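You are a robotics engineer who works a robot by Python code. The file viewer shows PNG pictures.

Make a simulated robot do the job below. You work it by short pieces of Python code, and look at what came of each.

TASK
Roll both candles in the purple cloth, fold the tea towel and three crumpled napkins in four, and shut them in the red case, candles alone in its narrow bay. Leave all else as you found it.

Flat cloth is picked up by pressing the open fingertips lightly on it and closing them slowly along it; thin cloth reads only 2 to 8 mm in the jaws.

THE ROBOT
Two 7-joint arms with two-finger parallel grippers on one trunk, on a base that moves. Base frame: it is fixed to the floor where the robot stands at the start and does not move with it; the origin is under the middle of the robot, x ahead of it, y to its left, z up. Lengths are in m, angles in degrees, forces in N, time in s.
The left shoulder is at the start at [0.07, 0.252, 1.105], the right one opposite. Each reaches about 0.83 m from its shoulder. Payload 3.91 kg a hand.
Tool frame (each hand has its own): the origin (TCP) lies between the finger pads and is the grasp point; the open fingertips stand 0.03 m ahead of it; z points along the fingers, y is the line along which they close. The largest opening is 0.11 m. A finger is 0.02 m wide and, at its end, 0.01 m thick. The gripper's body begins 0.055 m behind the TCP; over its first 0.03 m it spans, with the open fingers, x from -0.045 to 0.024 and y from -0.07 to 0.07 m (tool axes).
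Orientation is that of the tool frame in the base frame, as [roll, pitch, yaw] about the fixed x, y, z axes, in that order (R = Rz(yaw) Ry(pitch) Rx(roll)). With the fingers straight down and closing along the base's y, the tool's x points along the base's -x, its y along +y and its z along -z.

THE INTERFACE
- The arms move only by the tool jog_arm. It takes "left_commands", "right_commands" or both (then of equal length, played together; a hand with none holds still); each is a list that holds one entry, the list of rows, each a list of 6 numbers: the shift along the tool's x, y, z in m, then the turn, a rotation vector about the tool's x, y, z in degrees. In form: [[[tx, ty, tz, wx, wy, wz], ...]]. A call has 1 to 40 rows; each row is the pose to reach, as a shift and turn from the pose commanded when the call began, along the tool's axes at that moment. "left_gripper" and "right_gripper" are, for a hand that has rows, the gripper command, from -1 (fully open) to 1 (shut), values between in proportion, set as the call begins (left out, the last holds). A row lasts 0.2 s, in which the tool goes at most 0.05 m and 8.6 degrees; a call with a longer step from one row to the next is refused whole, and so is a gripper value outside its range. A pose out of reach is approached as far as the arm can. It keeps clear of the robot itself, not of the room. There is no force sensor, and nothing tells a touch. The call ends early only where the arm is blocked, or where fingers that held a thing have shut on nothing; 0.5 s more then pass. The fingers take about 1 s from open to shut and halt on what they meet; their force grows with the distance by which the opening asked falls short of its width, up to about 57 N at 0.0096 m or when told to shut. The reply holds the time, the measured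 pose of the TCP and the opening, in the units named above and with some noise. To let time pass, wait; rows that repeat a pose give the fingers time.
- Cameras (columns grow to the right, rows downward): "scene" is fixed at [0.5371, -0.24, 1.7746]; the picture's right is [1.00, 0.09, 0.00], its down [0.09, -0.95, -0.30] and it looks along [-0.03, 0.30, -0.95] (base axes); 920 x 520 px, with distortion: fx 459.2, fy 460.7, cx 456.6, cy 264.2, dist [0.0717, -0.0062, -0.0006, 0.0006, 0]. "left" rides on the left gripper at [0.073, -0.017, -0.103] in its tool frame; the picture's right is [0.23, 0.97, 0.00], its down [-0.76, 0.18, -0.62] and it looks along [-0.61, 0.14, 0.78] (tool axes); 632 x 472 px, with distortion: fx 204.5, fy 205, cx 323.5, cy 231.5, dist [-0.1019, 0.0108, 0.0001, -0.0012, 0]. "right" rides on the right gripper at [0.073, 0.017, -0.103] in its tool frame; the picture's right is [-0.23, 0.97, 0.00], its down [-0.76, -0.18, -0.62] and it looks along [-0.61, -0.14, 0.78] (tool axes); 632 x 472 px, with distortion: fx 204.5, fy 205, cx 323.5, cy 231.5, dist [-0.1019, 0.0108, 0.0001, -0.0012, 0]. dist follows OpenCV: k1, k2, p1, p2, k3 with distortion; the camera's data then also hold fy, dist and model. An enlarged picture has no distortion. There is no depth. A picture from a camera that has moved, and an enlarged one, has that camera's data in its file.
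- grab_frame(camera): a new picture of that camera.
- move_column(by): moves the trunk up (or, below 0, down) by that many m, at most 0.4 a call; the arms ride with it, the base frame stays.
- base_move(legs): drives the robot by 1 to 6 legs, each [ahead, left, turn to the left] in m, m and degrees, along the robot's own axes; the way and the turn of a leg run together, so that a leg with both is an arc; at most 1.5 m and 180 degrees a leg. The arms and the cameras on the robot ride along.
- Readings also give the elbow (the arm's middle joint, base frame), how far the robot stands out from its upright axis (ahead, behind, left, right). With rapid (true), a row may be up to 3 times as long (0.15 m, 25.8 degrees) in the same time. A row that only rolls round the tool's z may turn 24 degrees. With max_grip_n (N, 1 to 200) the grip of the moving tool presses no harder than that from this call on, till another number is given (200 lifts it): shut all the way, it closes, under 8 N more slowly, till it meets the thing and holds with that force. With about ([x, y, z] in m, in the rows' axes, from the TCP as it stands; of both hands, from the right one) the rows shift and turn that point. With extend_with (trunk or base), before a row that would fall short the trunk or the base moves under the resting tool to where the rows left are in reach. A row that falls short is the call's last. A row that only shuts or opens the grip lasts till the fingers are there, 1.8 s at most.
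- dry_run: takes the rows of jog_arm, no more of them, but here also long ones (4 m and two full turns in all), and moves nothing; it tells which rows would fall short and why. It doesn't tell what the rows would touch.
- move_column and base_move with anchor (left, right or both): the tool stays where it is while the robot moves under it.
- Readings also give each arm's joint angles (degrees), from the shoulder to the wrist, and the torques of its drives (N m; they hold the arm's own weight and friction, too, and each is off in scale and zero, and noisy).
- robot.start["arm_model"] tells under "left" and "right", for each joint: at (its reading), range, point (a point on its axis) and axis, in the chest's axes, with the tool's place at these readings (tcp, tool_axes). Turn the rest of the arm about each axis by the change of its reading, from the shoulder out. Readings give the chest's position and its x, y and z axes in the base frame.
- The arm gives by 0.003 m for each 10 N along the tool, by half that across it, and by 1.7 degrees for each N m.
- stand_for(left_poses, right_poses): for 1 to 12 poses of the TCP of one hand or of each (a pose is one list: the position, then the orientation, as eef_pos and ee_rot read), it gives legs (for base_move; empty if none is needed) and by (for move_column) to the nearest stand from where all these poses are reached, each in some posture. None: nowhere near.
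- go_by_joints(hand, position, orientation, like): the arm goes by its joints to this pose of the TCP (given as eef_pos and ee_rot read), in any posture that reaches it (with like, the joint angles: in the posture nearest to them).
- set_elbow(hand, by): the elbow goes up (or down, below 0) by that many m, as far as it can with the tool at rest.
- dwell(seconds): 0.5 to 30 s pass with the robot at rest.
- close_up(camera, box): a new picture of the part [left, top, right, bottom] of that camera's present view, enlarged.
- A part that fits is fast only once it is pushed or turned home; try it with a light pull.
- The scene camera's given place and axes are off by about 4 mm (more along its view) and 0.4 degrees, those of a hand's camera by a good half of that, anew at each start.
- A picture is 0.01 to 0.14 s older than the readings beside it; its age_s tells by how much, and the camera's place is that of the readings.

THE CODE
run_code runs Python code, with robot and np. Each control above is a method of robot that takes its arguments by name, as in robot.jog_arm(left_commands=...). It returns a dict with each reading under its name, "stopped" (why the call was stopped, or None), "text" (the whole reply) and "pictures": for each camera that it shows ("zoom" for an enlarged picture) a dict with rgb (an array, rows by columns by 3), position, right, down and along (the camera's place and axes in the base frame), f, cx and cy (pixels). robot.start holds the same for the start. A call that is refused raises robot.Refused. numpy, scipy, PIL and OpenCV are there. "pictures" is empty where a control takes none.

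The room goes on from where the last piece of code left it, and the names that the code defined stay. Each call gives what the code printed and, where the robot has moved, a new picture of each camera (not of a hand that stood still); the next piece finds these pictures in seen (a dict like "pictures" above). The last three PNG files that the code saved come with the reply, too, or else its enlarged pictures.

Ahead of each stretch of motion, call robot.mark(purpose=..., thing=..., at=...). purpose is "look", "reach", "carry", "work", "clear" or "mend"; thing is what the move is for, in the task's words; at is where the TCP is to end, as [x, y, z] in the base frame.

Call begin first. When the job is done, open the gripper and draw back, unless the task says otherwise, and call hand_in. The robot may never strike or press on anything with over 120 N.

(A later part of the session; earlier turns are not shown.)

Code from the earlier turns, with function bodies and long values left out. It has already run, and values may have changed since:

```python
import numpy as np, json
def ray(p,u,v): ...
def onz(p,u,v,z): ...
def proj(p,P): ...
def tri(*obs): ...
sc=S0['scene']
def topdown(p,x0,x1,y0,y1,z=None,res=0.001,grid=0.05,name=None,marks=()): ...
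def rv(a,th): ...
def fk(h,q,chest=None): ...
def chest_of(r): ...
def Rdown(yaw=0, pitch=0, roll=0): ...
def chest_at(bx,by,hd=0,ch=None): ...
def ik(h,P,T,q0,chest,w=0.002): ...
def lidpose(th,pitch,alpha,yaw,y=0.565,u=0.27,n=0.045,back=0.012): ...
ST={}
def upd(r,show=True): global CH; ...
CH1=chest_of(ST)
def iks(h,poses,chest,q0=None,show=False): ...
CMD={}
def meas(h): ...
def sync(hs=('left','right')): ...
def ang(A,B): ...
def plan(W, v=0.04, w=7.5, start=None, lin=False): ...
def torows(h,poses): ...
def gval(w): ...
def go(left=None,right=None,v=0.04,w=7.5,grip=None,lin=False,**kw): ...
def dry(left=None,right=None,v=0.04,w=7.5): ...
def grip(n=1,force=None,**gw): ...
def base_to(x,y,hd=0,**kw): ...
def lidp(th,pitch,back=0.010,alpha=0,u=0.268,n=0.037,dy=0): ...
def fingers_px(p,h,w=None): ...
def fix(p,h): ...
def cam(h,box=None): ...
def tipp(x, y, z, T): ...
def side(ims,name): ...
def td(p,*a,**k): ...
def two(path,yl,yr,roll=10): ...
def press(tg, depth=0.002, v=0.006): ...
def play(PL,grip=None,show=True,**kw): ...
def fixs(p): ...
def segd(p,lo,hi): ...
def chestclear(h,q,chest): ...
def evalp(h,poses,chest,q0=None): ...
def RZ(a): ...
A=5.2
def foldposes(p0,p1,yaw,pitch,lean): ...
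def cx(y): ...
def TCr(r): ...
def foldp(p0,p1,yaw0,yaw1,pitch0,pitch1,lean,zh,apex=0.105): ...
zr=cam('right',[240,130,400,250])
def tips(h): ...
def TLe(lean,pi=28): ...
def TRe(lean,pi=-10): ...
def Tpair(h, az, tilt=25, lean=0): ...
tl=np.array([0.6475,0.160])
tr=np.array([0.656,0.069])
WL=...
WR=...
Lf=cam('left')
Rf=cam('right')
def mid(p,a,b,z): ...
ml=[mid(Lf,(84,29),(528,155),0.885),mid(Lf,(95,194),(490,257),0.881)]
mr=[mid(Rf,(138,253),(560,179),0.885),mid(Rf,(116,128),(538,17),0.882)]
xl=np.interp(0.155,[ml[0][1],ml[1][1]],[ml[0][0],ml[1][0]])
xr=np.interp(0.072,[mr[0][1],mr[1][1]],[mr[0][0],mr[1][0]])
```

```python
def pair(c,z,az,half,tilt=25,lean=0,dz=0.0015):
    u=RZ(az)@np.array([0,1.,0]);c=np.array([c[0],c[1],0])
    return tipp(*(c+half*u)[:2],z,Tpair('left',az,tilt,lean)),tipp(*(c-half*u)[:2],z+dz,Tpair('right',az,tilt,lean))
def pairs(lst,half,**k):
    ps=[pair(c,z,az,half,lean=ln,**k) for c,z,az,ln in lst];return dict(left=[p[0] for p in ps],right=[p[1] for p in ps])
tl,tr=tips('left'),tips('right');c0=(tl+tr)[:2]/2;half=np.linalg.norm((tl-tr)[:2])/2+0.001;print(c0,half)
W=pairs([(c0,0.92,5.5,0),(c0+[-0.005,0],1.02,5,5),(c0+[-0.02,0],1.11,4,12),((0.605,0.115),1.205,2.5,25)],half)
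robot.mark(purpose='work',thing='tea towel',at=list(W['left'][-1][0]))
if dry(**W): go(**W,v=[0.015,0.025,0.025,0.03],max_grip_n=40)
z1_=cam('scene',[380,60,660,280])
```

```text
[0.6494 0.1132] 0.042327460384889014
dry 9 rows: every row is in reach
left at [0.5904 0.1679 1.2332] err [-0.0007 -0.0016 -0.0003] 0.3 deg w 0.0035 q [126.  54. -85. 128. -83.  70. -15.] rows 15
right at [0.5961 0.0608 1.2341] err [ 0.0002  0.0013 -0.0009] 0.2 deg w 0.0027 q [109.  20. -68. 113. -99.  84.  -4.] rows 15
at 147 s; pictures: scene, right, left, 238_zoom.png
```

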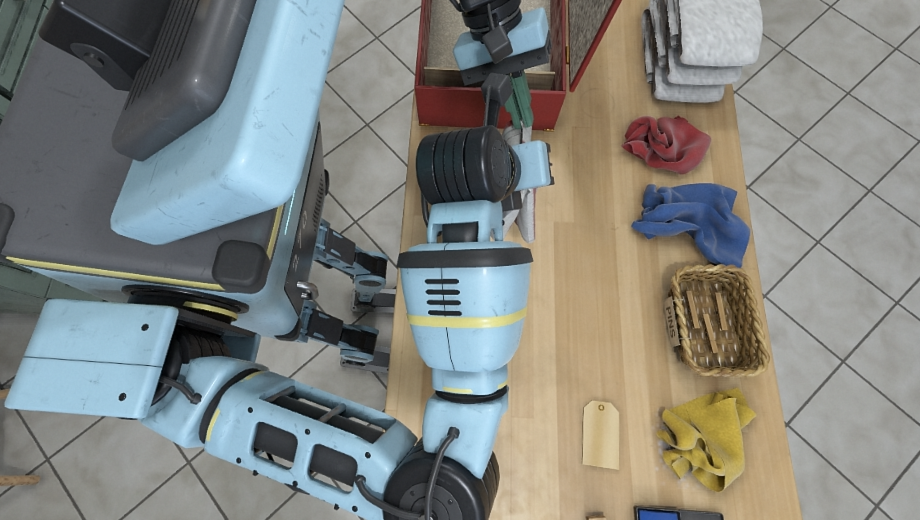

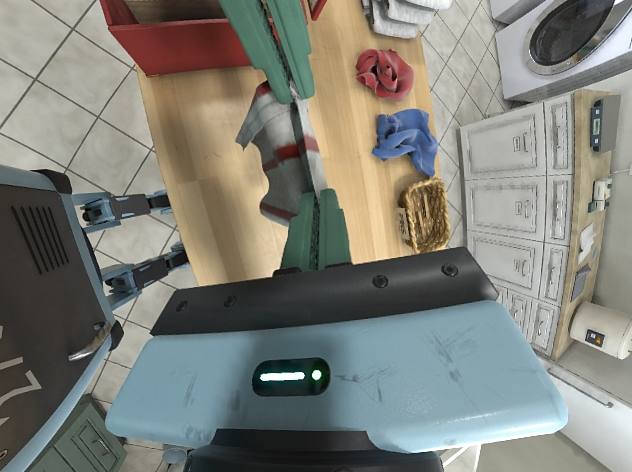

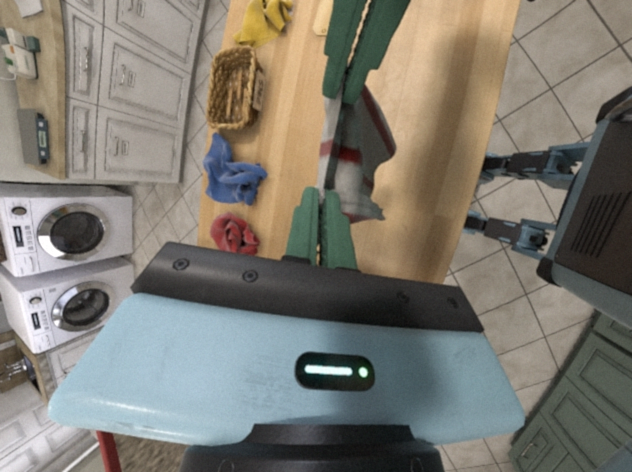

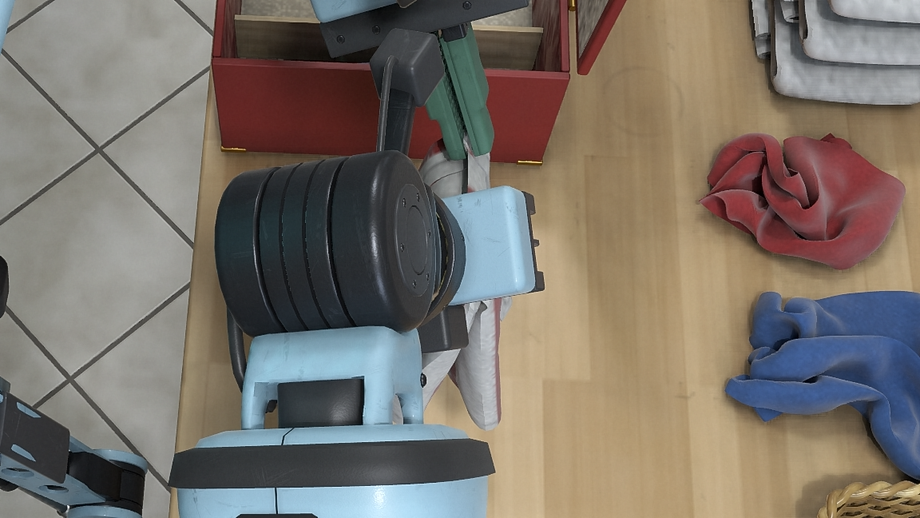

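```python
z1_=cam('left',[250,60,450,250]);z2_=cam('right',[200,60,400,250]);z3_=cam('scene',[460,110,600,260])
print('near-half corner',tri((cam('left'),384,219),(cam('right'),244,149)),tri((cam('left'),395,150),(cam('right'),262,208)))
```

```text
near-half corner (array([0.5601, 0.1765, 0.963 ]), [0.0031, 0.0031]) (array([0.57  , 0.0718, 1.0432]), [0.0003, 0.0003])
at 149 s; pictures: 240_zoom.png, 241_zoom.png, 242_zoom.png
```

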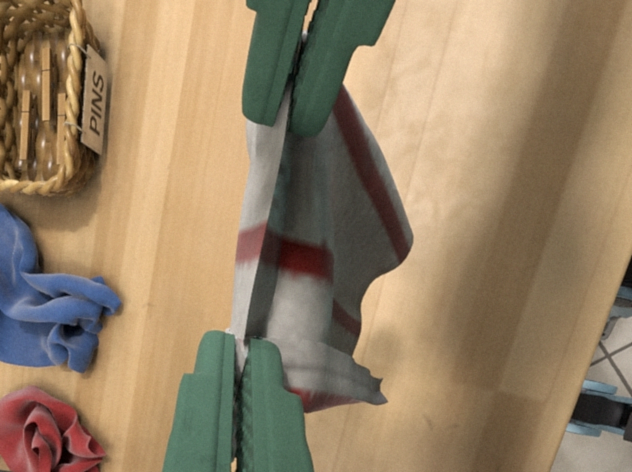

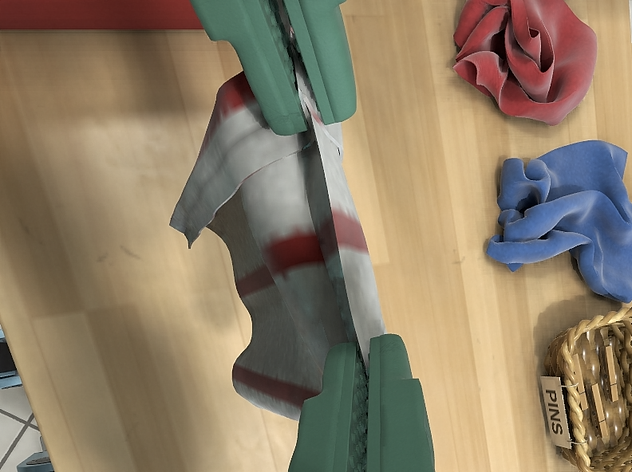

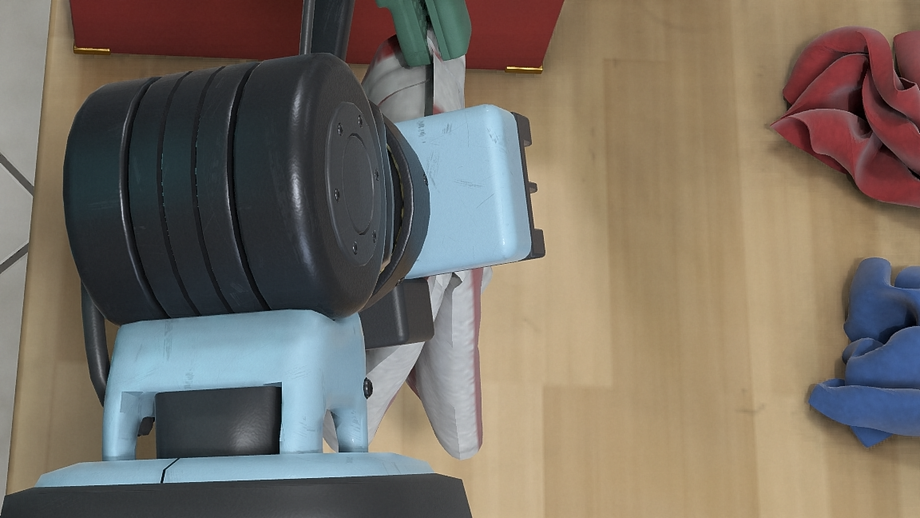

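```python
robot.mark(purpose='carry',thing='tea towel',at=[0.61,0.556,0.925])
r=base_to(0.14,0.45)
print(tips('left'),tips('right'))
def cy(x,y0): return y0+0.044*(x-0.55)
Y0=0.555
W1=pairs([((0.51,cy(0.51,Y0)),1.16,2.5,14),((0.475,cy(0.475,Y0)),1.11,2.5,5),((0.428,cy(0.428,Y0)),1.085,2.5,0)],half)
W2=pairs([((0.445,cy(0.445,Y0)),1.06,2.5,0),((0.52,cy(0.52,Y0)),0.982,2.5,-3),((0.585,cy(0.585,Y0)),0.917,2.5,-5),((0.611,cy(0.611,Y0)),0.897,2.5,-5)],half)
if not r['stopped'] and dry(left=W1['left']+W2['left'],right=W1['right']+W2['right']): go(**W1,v=[0.025,0.022,0.018])
z1_=cam('left',[220,40,460,250]);z2_=cam('right',[200,40,440,250]);z3_=cam('scene',[380,0,600,140])
```

```text
t 153.0 stopped None base [0.1385, 0.4555, -0.2] chest [0.1457, 0.4523, 1.2402] bow 13.4
  left [0.5405, 0.5913, 1.2339] [-152.6, -22.7, -98.5] w 0.0035 q [126.6, 53.7, -85.3, 127.5, -83.1, 69.8, -14.6]
  right [0.5465, 0.4841, 1.2345] [152.7, -22.7, 104.0] w 0.0027 q [109.3, 20.1, -67.9, 113.5, -99.2, 84.4, -4.4]
[0.5526 0.5791 1.2093] [0.5574 0.4974 1.2099]
dry 12 rows: every row is in reach
left at [0.4258 0.6033 1.1165] err [ 0.0002 -0.0013  0.0001] 0.8 deg w 0.0035 q [116.  62. -91. 143. -76.  66.  -7.] rows 9
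right at [0.4303 0.4968 1.1184] err [-0.0001  0.0021  0.0005] 0.6 deg w 0.0027 q [ 96.  18. -73. 125. -93.  82.  13.] rows 9
at 157 s; pictures: scene, right, left, 250_zoom.png, 251_zoom.png, 252_zoom.png
```

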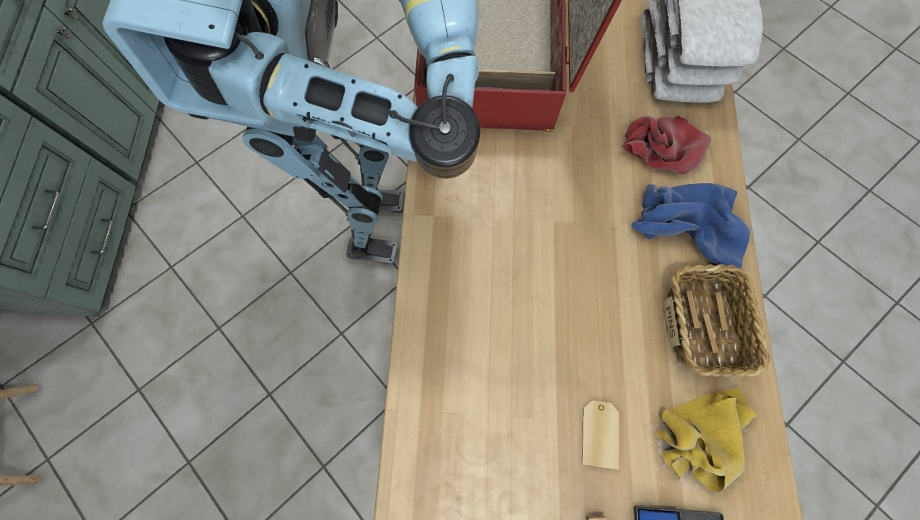

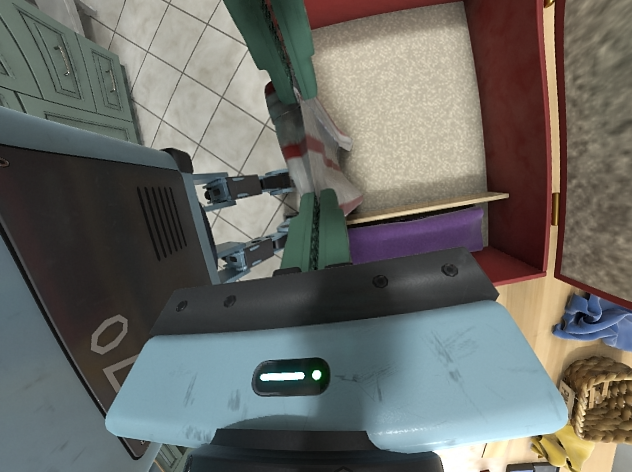

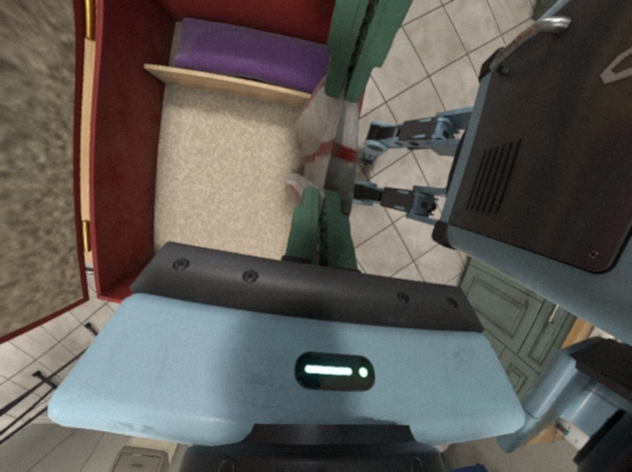

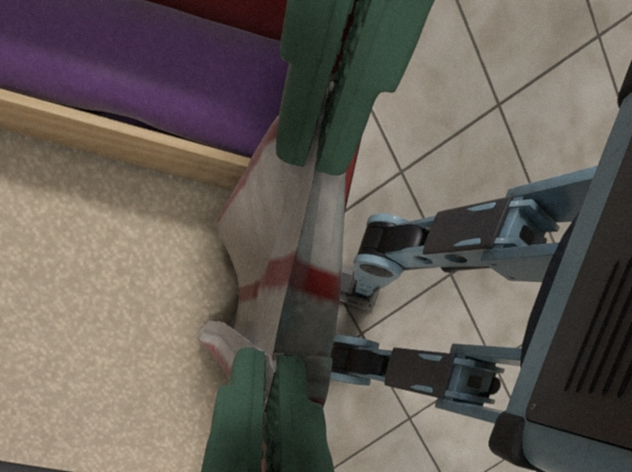

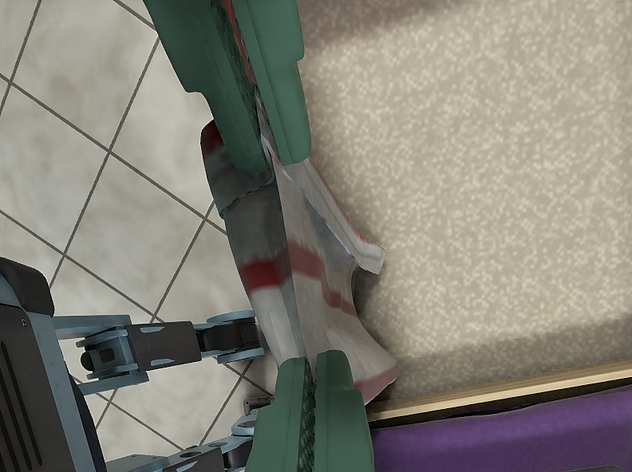

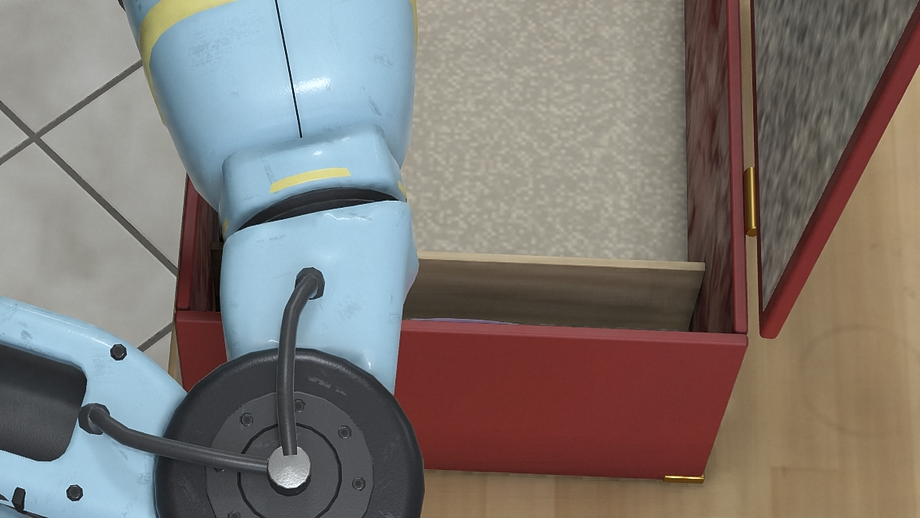

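```python
print(tri((z1_,219,226),(z2_,398,370)),tri((z1_,199,338),(z2_,385,250)),tri((z1_,217,322),(z2_,378,275)),tri((z1_,238,292),(z2_,354,308)))
print(ST['left_joint torques'],ST['right_joint torques'])
```

```text
(array([0.4758, 0.4899, 0.8662]), [0.0003, 0.0003]) (array([0.4716, 0.5853, 0.9065]), [0.0026, 0.0026]) (array([0.4624, 0.5691, 0.9028]), [0.0044, 0.0044]) (array([0.4456, 0.5454, 0.9317]), [0.0007, 0.0007])
[7.84, -0.94, 7.75, -1.25, -0.16, 0.71, -0.03] [14.13, 0.08, 5.09, -0.75, 0.5, 1.0, 0.15]
at 157 s; pictures: none, as the robot has not moved
```

```python
half-=0.001
W2=pairs([((0.468,cy(0.468,Y0)),1.078,2.5,0),((0.495,cy(0.495,Y0)),1.055,2.5,0),((0.56,cy(0.56,Y0)),0.985,2.5,3),((0.618,cy(0.618,Y0)),0.925,2.5,12),((0.641,cy(0.641,Y0)),0.90,2.5,18)],half)
if dry(**W2): go(**W2,v=[0.015,0.016,0.02,0.018,0.01])
z1_=cam('left',[220,40,560,280]);z2_=cam('right',[100,40,440,280]);z3_=cam('scene',[380,0,600,140])
```

```text
dry 8 rows: every row is in reach
left at [0.6304 0.6126 0.9297] err [ 0.0001  0.     -0.0002] 0.4 deg w 0.0035 q [  94.   48. -102.  106. -107.   43.  -28.] rows 18
right at [0.6343 0.5054 0.9314] err [-0.0007  0.0007  0.    ] 0.2 deg w 0.0027 q [  81.   16.  -85.   90. -120.   59.  -21.] rows 18
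at 161 s; pictures: scene, right, left, 256_zoom.png, 257_zoom.png, 258_zoom.png
```

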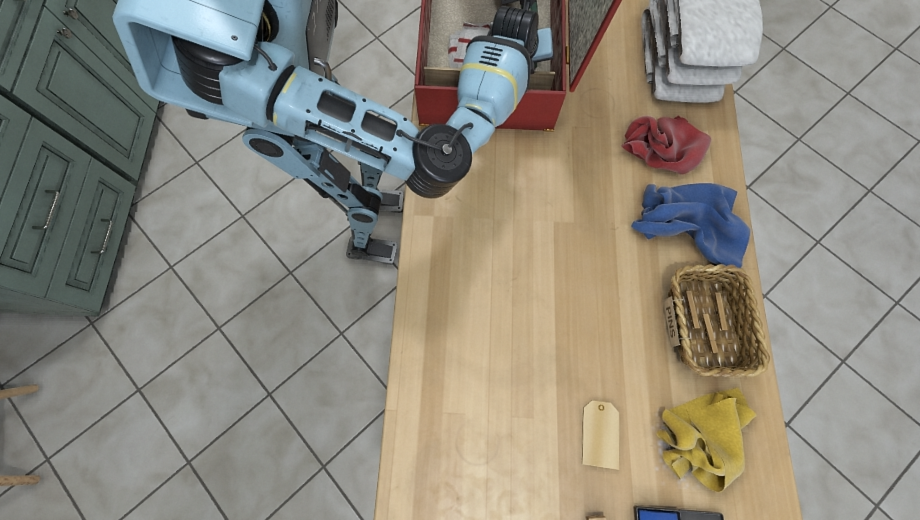

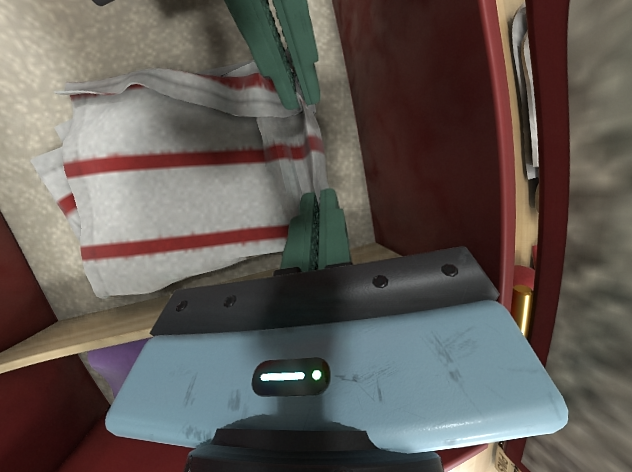

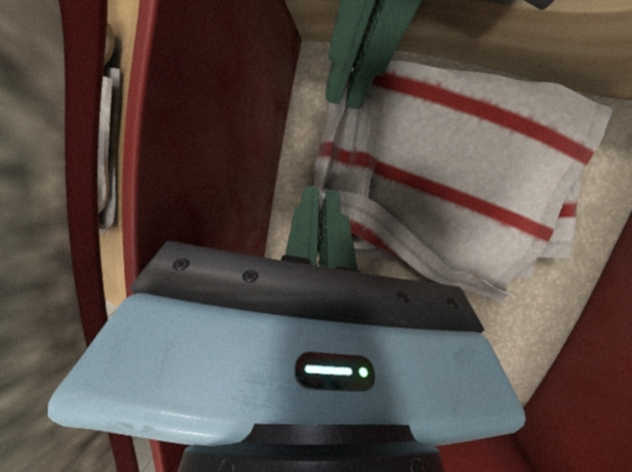

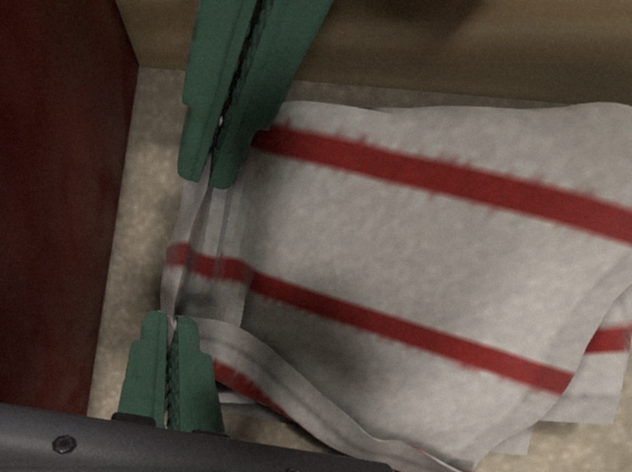

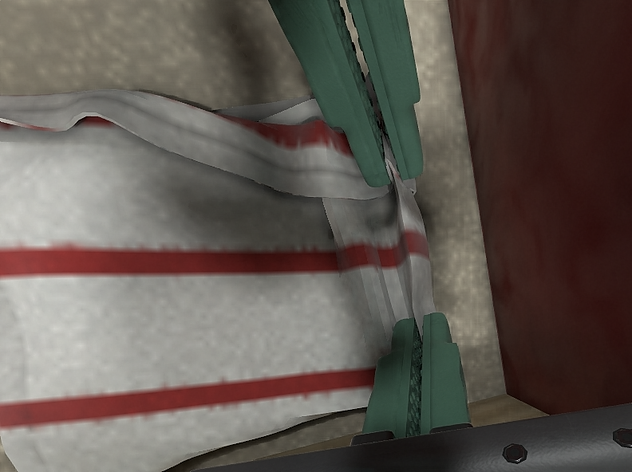

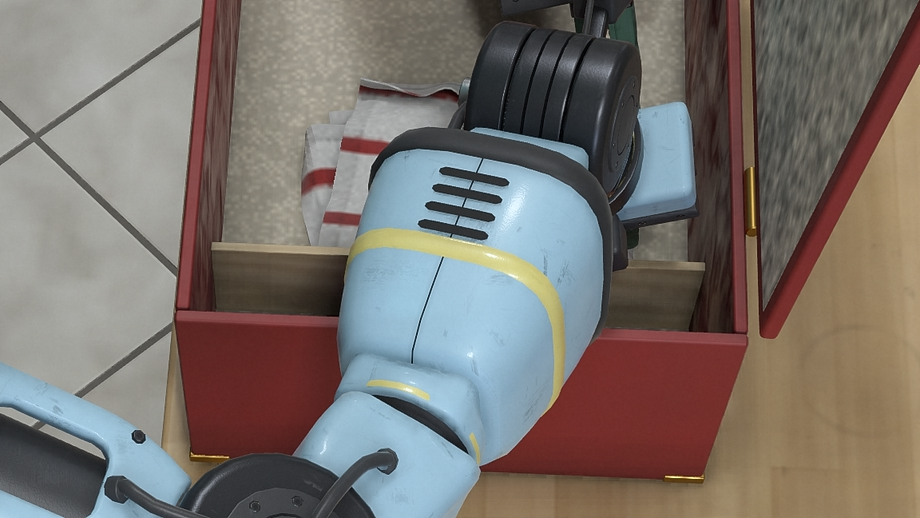

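```python
robot.mark(purpose='clear',thing='tea towel',at=[0.57,0.555,1.06])
grip(left=0.022,right=0.022,force=200)
W=pairs([((0.652,cy(0.652,Y0)),0.905,2.5,26),((0.664,cy(0.664,Y0)),0.907,2.5,33),((0.655,cy(0.655,Y0)),0.945,2.5,28),((0.60,cy(0.60,Y0)),1.03,2.5,12)],half+0.003)
if dry(**W): go(**W,v=[0.008,0.008,0.02,0.03],w=5)
z1_=cam('left',[220,40,520,260]);z2_=cam('right',[130,40,430,260]);z3_=cam('scene',[400,0,580,110])
```

```text
left at [0.6303 0.6126 0.9296] err [ 0.      0.     -0.0003] 0.3 deg w 0.0216 q [  94.   48. -102.  106. -107.   43.  -28.] rows 1
right at [0.6343 0.5053 0.9313] err [-0.0007  0.0006 -0.0001] 0.2 deg w 0.0219 q [  81.   16.  -85.   90. -120.   59.  -21.] rows 1
dry 7 rows: every row is in reach
left at [0.5917 0.6145 1.0614] err [-0.0002  0.0006  0.0007] 0.4 deg w 0.0216 q [108.  53. -97. 117. -89.  58. -27.] rows 9
right at [0.5964 0.501  1.0625] err [-0.0004  0.001   0.0003] 0.2 deg w 0.0219 q [  92.   18.  -77.  101. -105.   74.  -14.] rows 9
at 164 s; pictures: scene, right, left, 263_zoom.png, 264_zoom.png, 265_zoom.png
```

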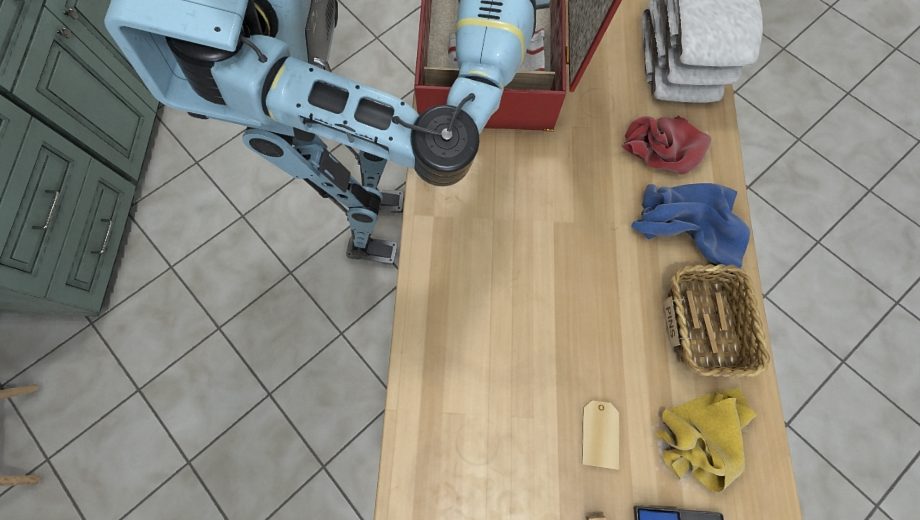

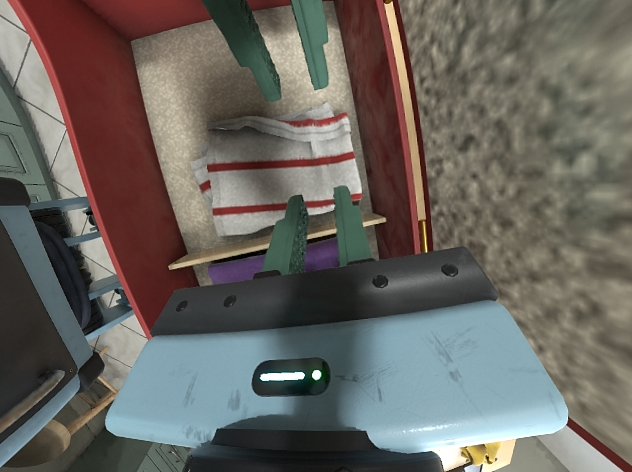

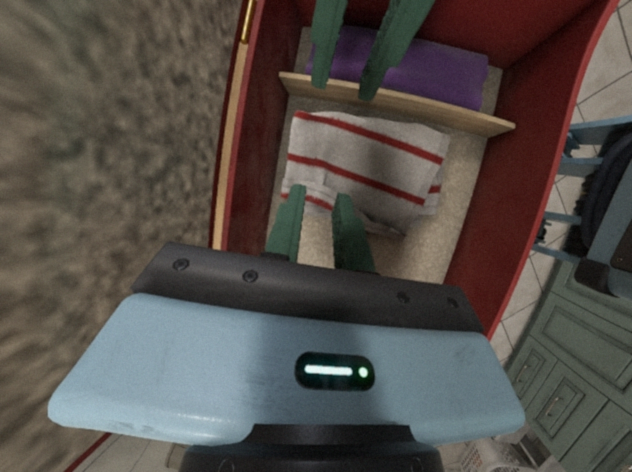

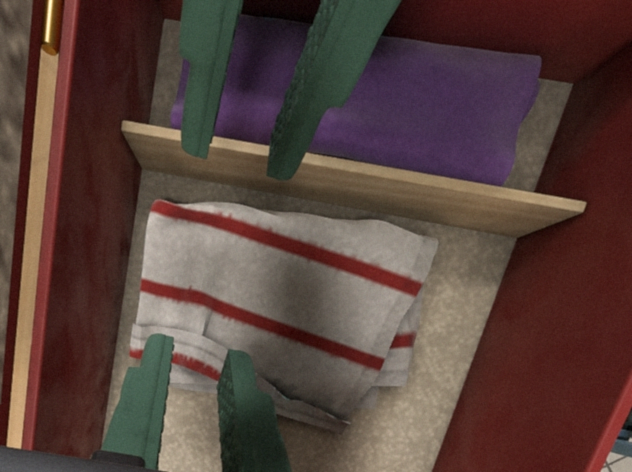

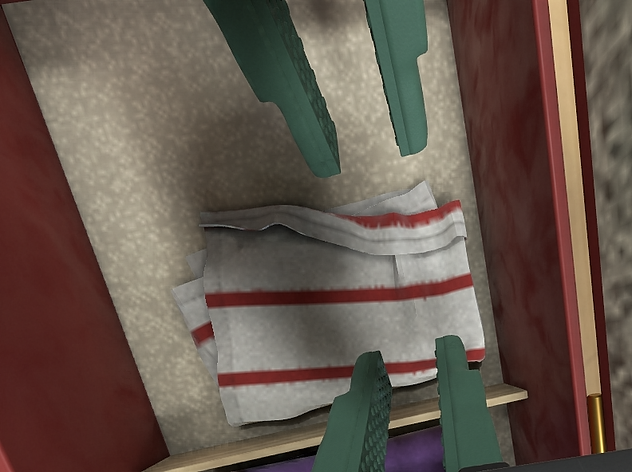

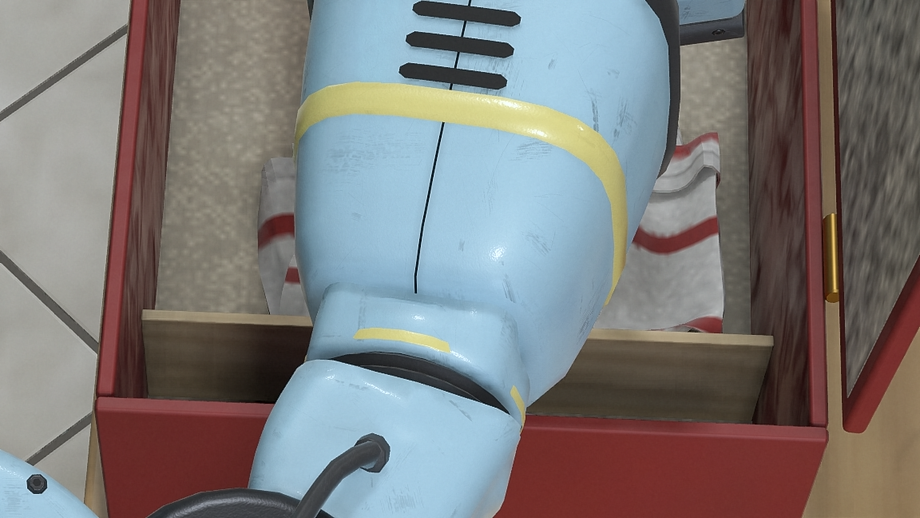

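```python
def gam(im,g=0.7): return ((im/255.)**g*255).astype(np.uint8)
side([gam(td(z,0.40,0.72,0.44,0.70,z=0.893,res=0.0005,grid=0.02)) for z in(z1_,z2_)],'a.png')
print('top hem corner',tri((z1_,349,425),(z2_,200,215)),'top crease corner',tri((z1_,438,240),(z2_,229,425)),'ridge L',tri((z1_,130,355),(z2_,460,200)),'ridge R',tri((z1_,153,203),(z2_,485,355)))
print('low corner',tri((z1_,405,386),(z2_,173,287)),'hem top',tri((z1_,290,405),(z2_,280,207)))
```

```text
top hem corner (array([0.4891, 0.6266, 0.9172]), [0.0011, 0.0011]) top crease corner (array([0.4632, 0.4834, 0.8956]), [0.0016, 0.0016]) ridge L (array([0.6699, 0.6204, 0.8948]), [0.001, 0.001]) ridge R (array([0.6775, 0.5011, 0.8862]), [0.0, 0.0])
low corner (array([0.4536, 0.5887, 0.9029]), [0.0003, 0.0003]) hem top (array([0.5393, 0.6225, 0.924 ]), [0.0038, 0.0038])
at 164 s; pictures: a.png
```

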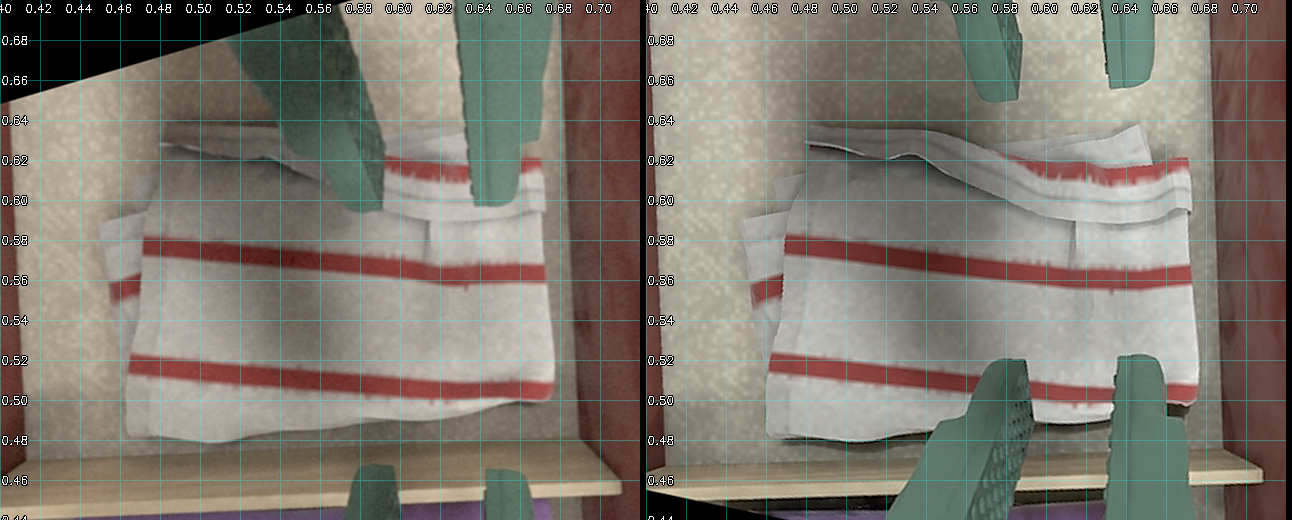

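```python
Tt=Rdown(172,0,0)
WL=[tipp(0.55,0.615,1.01,Rdown(130,6,-12)),tipp(0.499,0.622,0.945,Tt)]
WR=[tipp(0.57,0.42,1.06,Rdown(-105,14,22)),tipp(0.56,0.25,1.06,Rdown(-135,18,18))]
robot.mark(purpose='reach',thing='tea towel',at=[0.497,0.622,0.932])
if dry(left=WL,right=WR): go(left=WL,right=WR,grip={'left':0.036},v=0.03)
z4_=cam('left',[220,100,440,265])
print(proj(z4_,[[0.4891,0.6266,0.9172],[0.4536,0.5887,0.9029],[0.5393,0.6225,0.924]]))
```

```text
dry 13 rows: every row is in reach
left at [0.4989 0.6227 0.975 ] err [-0.0001  0.0007  0.    ] 0.3 deg w 0.0354 q [ 107.   44. -107.  125.  -97.   76.   73.] rows 13
right at [0.5502 0.2419 1.0915] err [-0.001   0.0012  0.0001] 0.2 deg w 0.0219 q [ 88.  62. -67. 129. -98.  78.  18.] rows 13
[[269.2016 278.9943]
 [361.0152 349.8119]
 [295.9825 120.6425]]
at 167 s; pictures: scene, right, left, 269_zoom.png
```

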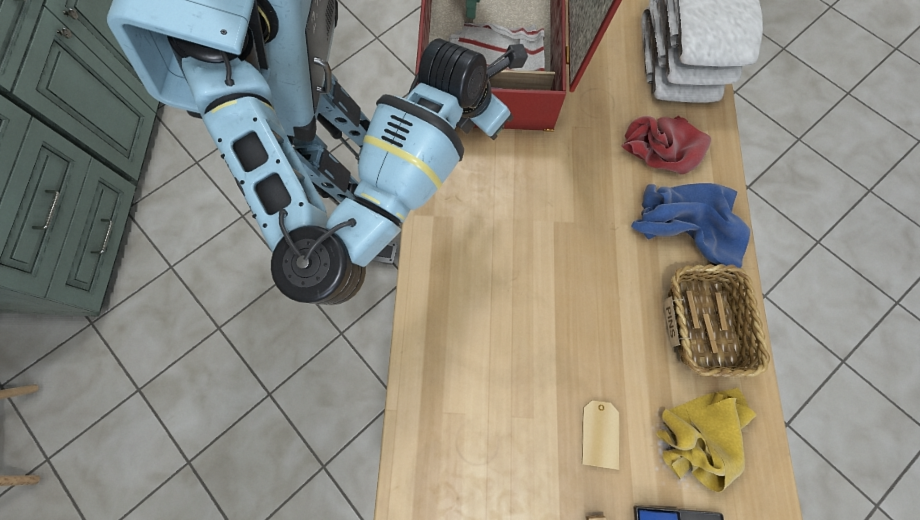

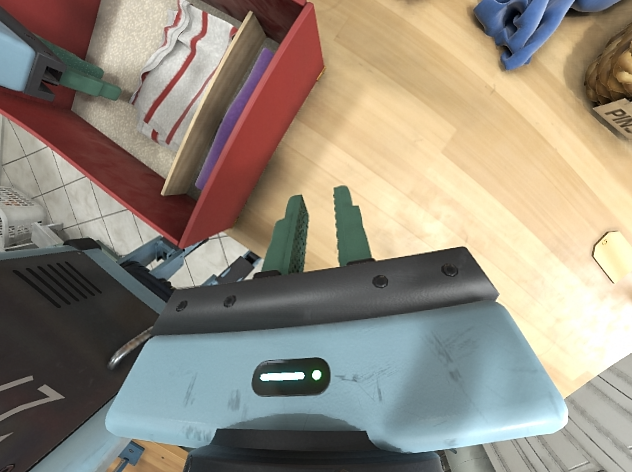

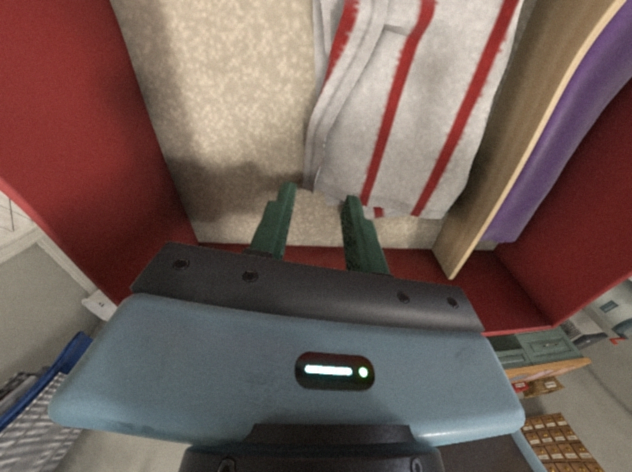

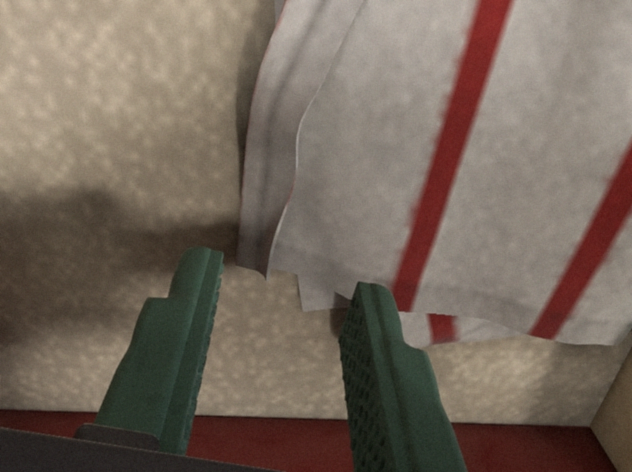

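```python
go(left=[tipp(0.497,0.629,0.92,Tt),tipp(0.497,0.630,0.9035,Tt)],v=[0.015,0.008])
grip(left=0,force=7)
if ST['left_width']>0.0005:
    robot.mark(purpose='work',thing='tea towel',at=[0.475,0.614,0.93])
    go(left=[tipp(0.488,0.623,0.906,Tt),tipp(0.475,0.614,0.90,Tt)],v=0.007)
z4_=cam('left',[220,40,520,265]);z3_=cam('scene',[420,0,560,90])
```

```text
left at [0.4965 0.6305 0.9335] err [-0.0005  0.0005  0.    ] 0.3 deg w 0.0354 q [ 102.   44. -110.  123. -103.   73.   73.] rows 5
left at [0.4965 0.6304 0.9335] err [-0.0005  0.0004  0.    ] 0.4 deg w 0.0 q [ 102.   44. -110.  123. -103.   73.   73.] rows 1
at 171 s; pictures: scene, left, 273_zoom.png, 274_zoom.png
```

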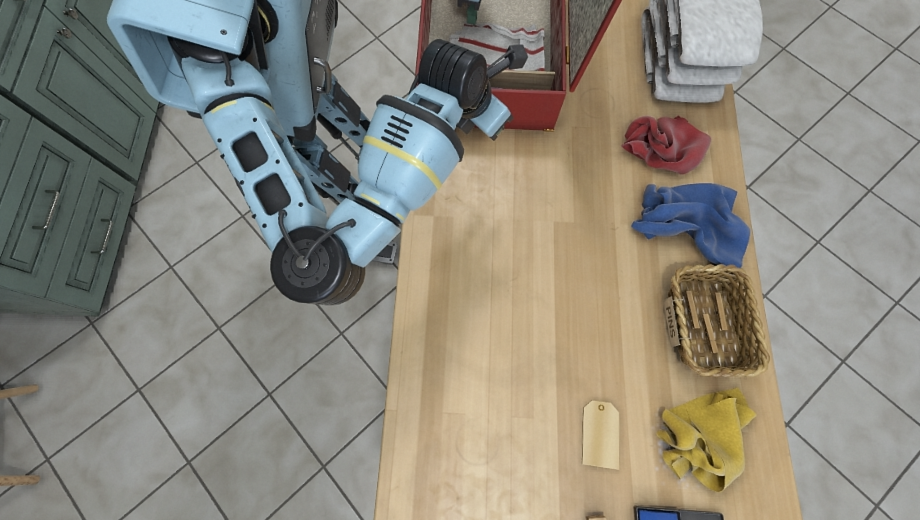

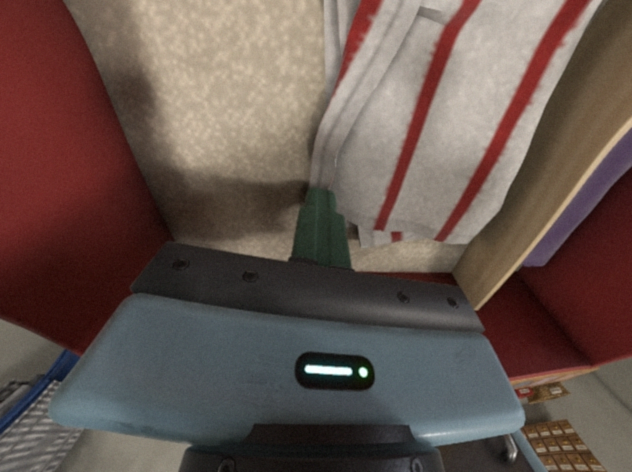

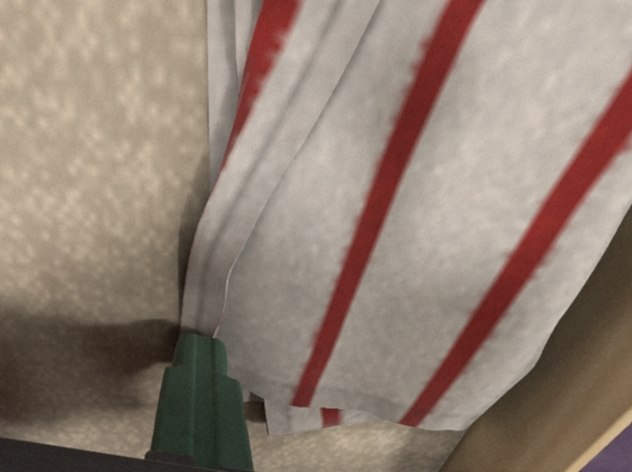

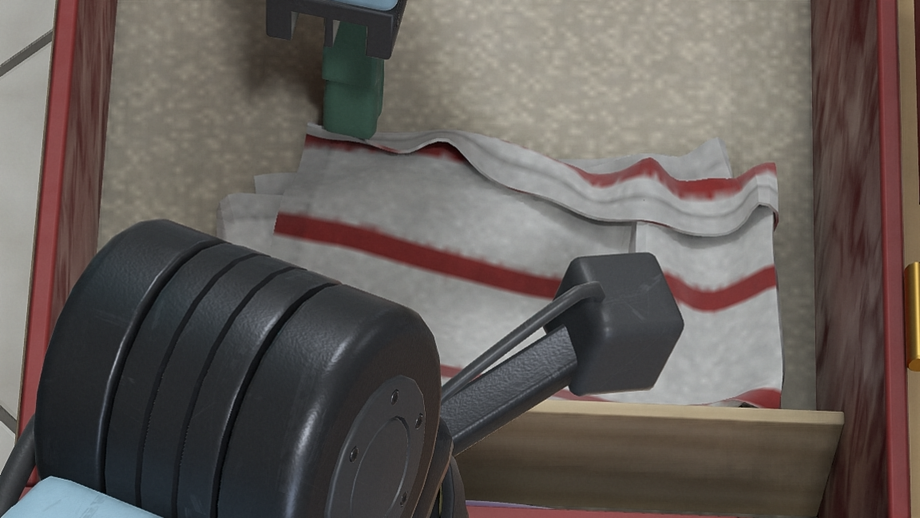

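```python
robot.mark(purpose='work',thing='tea towel',at=[0.472,0.622,0.915])
go(left=[tipp(0.497,0.628,0.8855,Tt)],v=0.007)
e=meas('left')[0][2]-CMD['left'][0][2]
zz=0.8855 if e>0.0007 else 0.8835
go(left=[tipp(0.495,0.628,zz,Tt),tipp(0.472,0.622,zz,Tt)],v=0.007,lin=True)
robot.mark(purpose='clear',thing='tea towel',at=[0.5,0.6,1.07])
go(left=[tipp(0.474,0.622,0.92,Tt),tipp(0.50,0.60,1.04,Rdown(150,5,-5))],v=[0.02,0.04])
z4_=cam('left',[200,40,480,250]);z3_=cam('scene',[420,0,560,90])
```

```text
left at [0.4969 0.6281 0.9186] err [-0.0001  0.0001  0.0031] 0.4 deg w 0.0 q [ 100.   43. -110.  122. -105.   72.   73.] rows 4
left at [0.4731 0.6221 0.9187] err [0.0011 0.0001 0.0032] 0.5 deg w 0.0 q [ 100.   43. -112.  126. -107.   72.   78.] rows 5
left at [0.4972 0.6028 1.0712] err [-0.0002  0.0002  0.0002] 0.2 deg w 0.0 q [ 117.   45. -100.  130.  -87.   78.   54.] rows 6
at 175 s; pictures: scene, left, 279_zoom.png, 280_zoom.png
```

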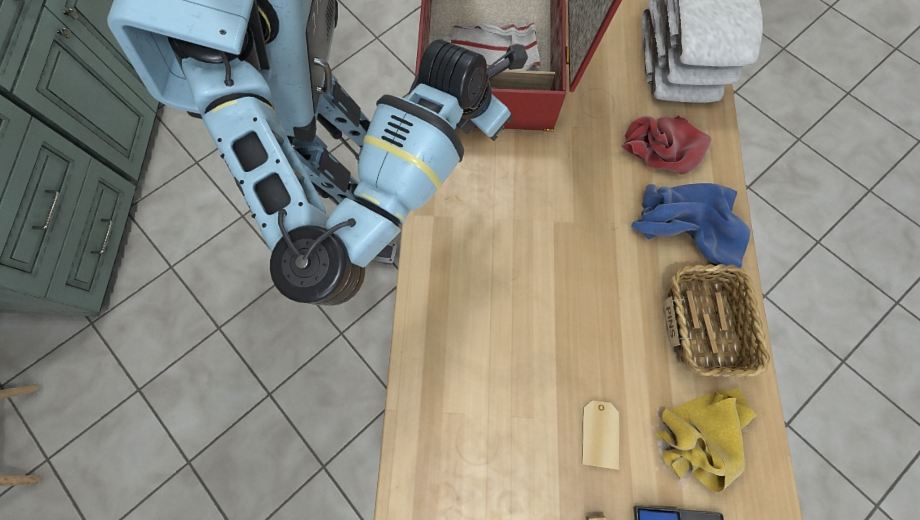

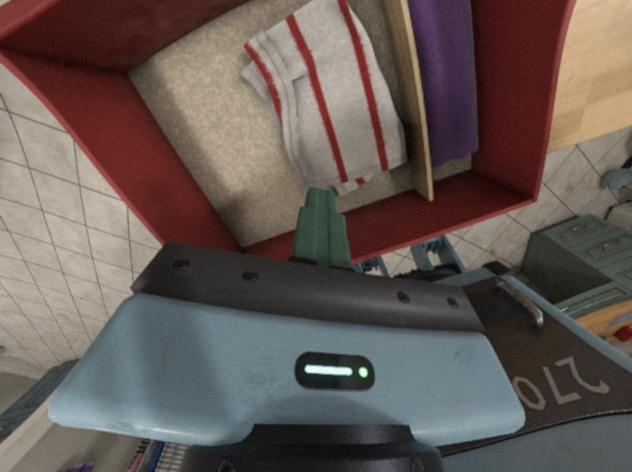

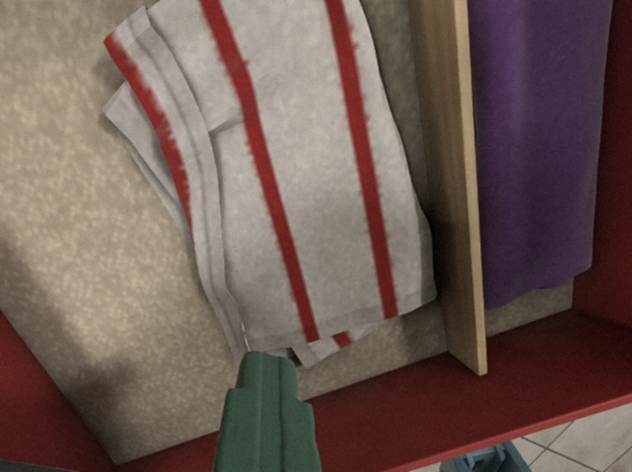

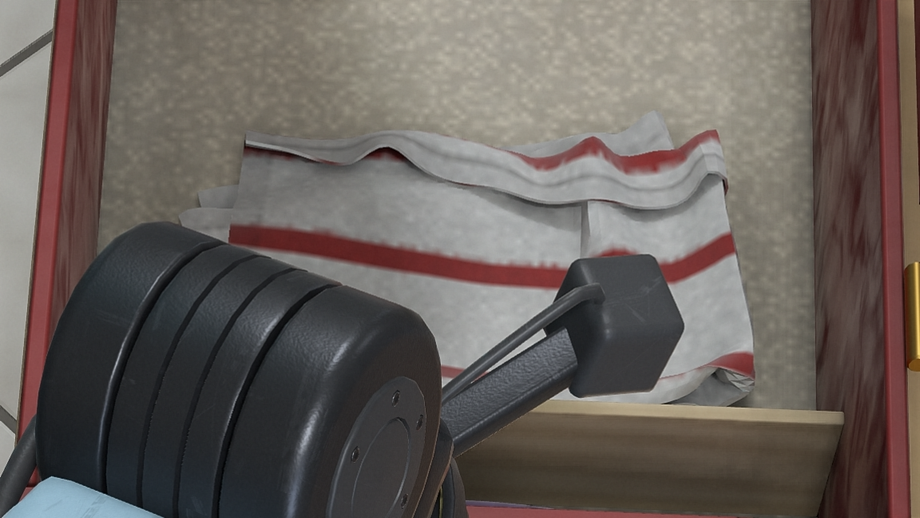

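```python
for bx,by in((0.22,0.2),(0.22,0.25),(0.25,0.2)):
    print(bx,by,[evalp('right',[tipp(0.87,0.345,0.885,RZ(az)@Rdown(180,pi))],chest_at(bx,by,ch=CH1),[90,20,-90,70,-100,60,60]) for az,pi in((10,30),(20,35),(30,35))])
print(onz(fixs(zr if False else sc),622,146,0.89))
```

```text
0.22 0.2 [(np.float64(0.022), np.float64(0.006), 27, 27, -20, 53), (np.float64(0.002), np.float64(0.006), 26, 26, -20, 47), (np.float64(0.0), np.float64(0.011), 27, 27, -18, 42)]
0.22 0.25 [(np.float64(0.0), np.float64(0.017), 32, 32, -15, 53), (np.float64(0.0), np.float64(0.036), 45, 45, -8, 47), (np.float64(0.0), np.float64(0.043), 46, 46, -5, 43)]
0.25 0.2 [(np.float64(0.003), np.float64(0.006), 32, 32, -20, 58), (np.float64(0.0), np.float64(0.021), 44, 44, -14, 49), (np.float64(0.0), np.float64(0.028), 46, 46, -11, 45)]
[0.849  0.3383 0.89  ]
at 175 s; pictures: none, as the robot has not moved
```

```python
robot.mark(purpose='reach',thing='red napkin',at=[0.85,0.335,0.915])
r=base_to(0.22,0.25)
Tg=RZ(26)@Rdown(180,35)
WR=[tipp(0.72,0.14,1.02,RZ(30)@Rdown(-175,28,4)),tipp(0.80,0.28,0.965,Tg),tipp(0.838,0.328,0.93,Tg)]
if not r['stopped'] and dry(right=WR): go(right=WR,grip={'right':0.04},v=[0.04,0.035,0.022],max_grip_n=200)
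z1_=cam('right',[220,60,440,240]);z3_=fixs(cam('scene',[600,100,740,185]))
```

```text
t 177.7 stopped None base [0.2172, 0.2493, 0.4] chest [0.2261, 0.2485, 1.2392] bow 13.6
  left [0.576, 0.4008, 1.071] [178.0, -6.9, -29.6] w 0.0 q [116.8, 45.3, -99.6, 129.7, -87.4, 78.3, 53.9]
  right [0.632, 0.0394, 1.0921] [179.3, -25.1, 48.3] w 0.0219 q [89.7, 61.8, -68.2, 128.8, -97.4, 77.7, 18.0]
dry 10 rows: every row is in reach
right at [0.8226 0.3194 0.9604] err [ 0.0001 -0.0011  0.0001] 0.3 deg w 0.0397 q [  84.    3.  -80.   68. -134.   63.   43.] rows 12
at 180 s; pictures: scene, right, left, 285_zoom.png, 286_zoom.png
```

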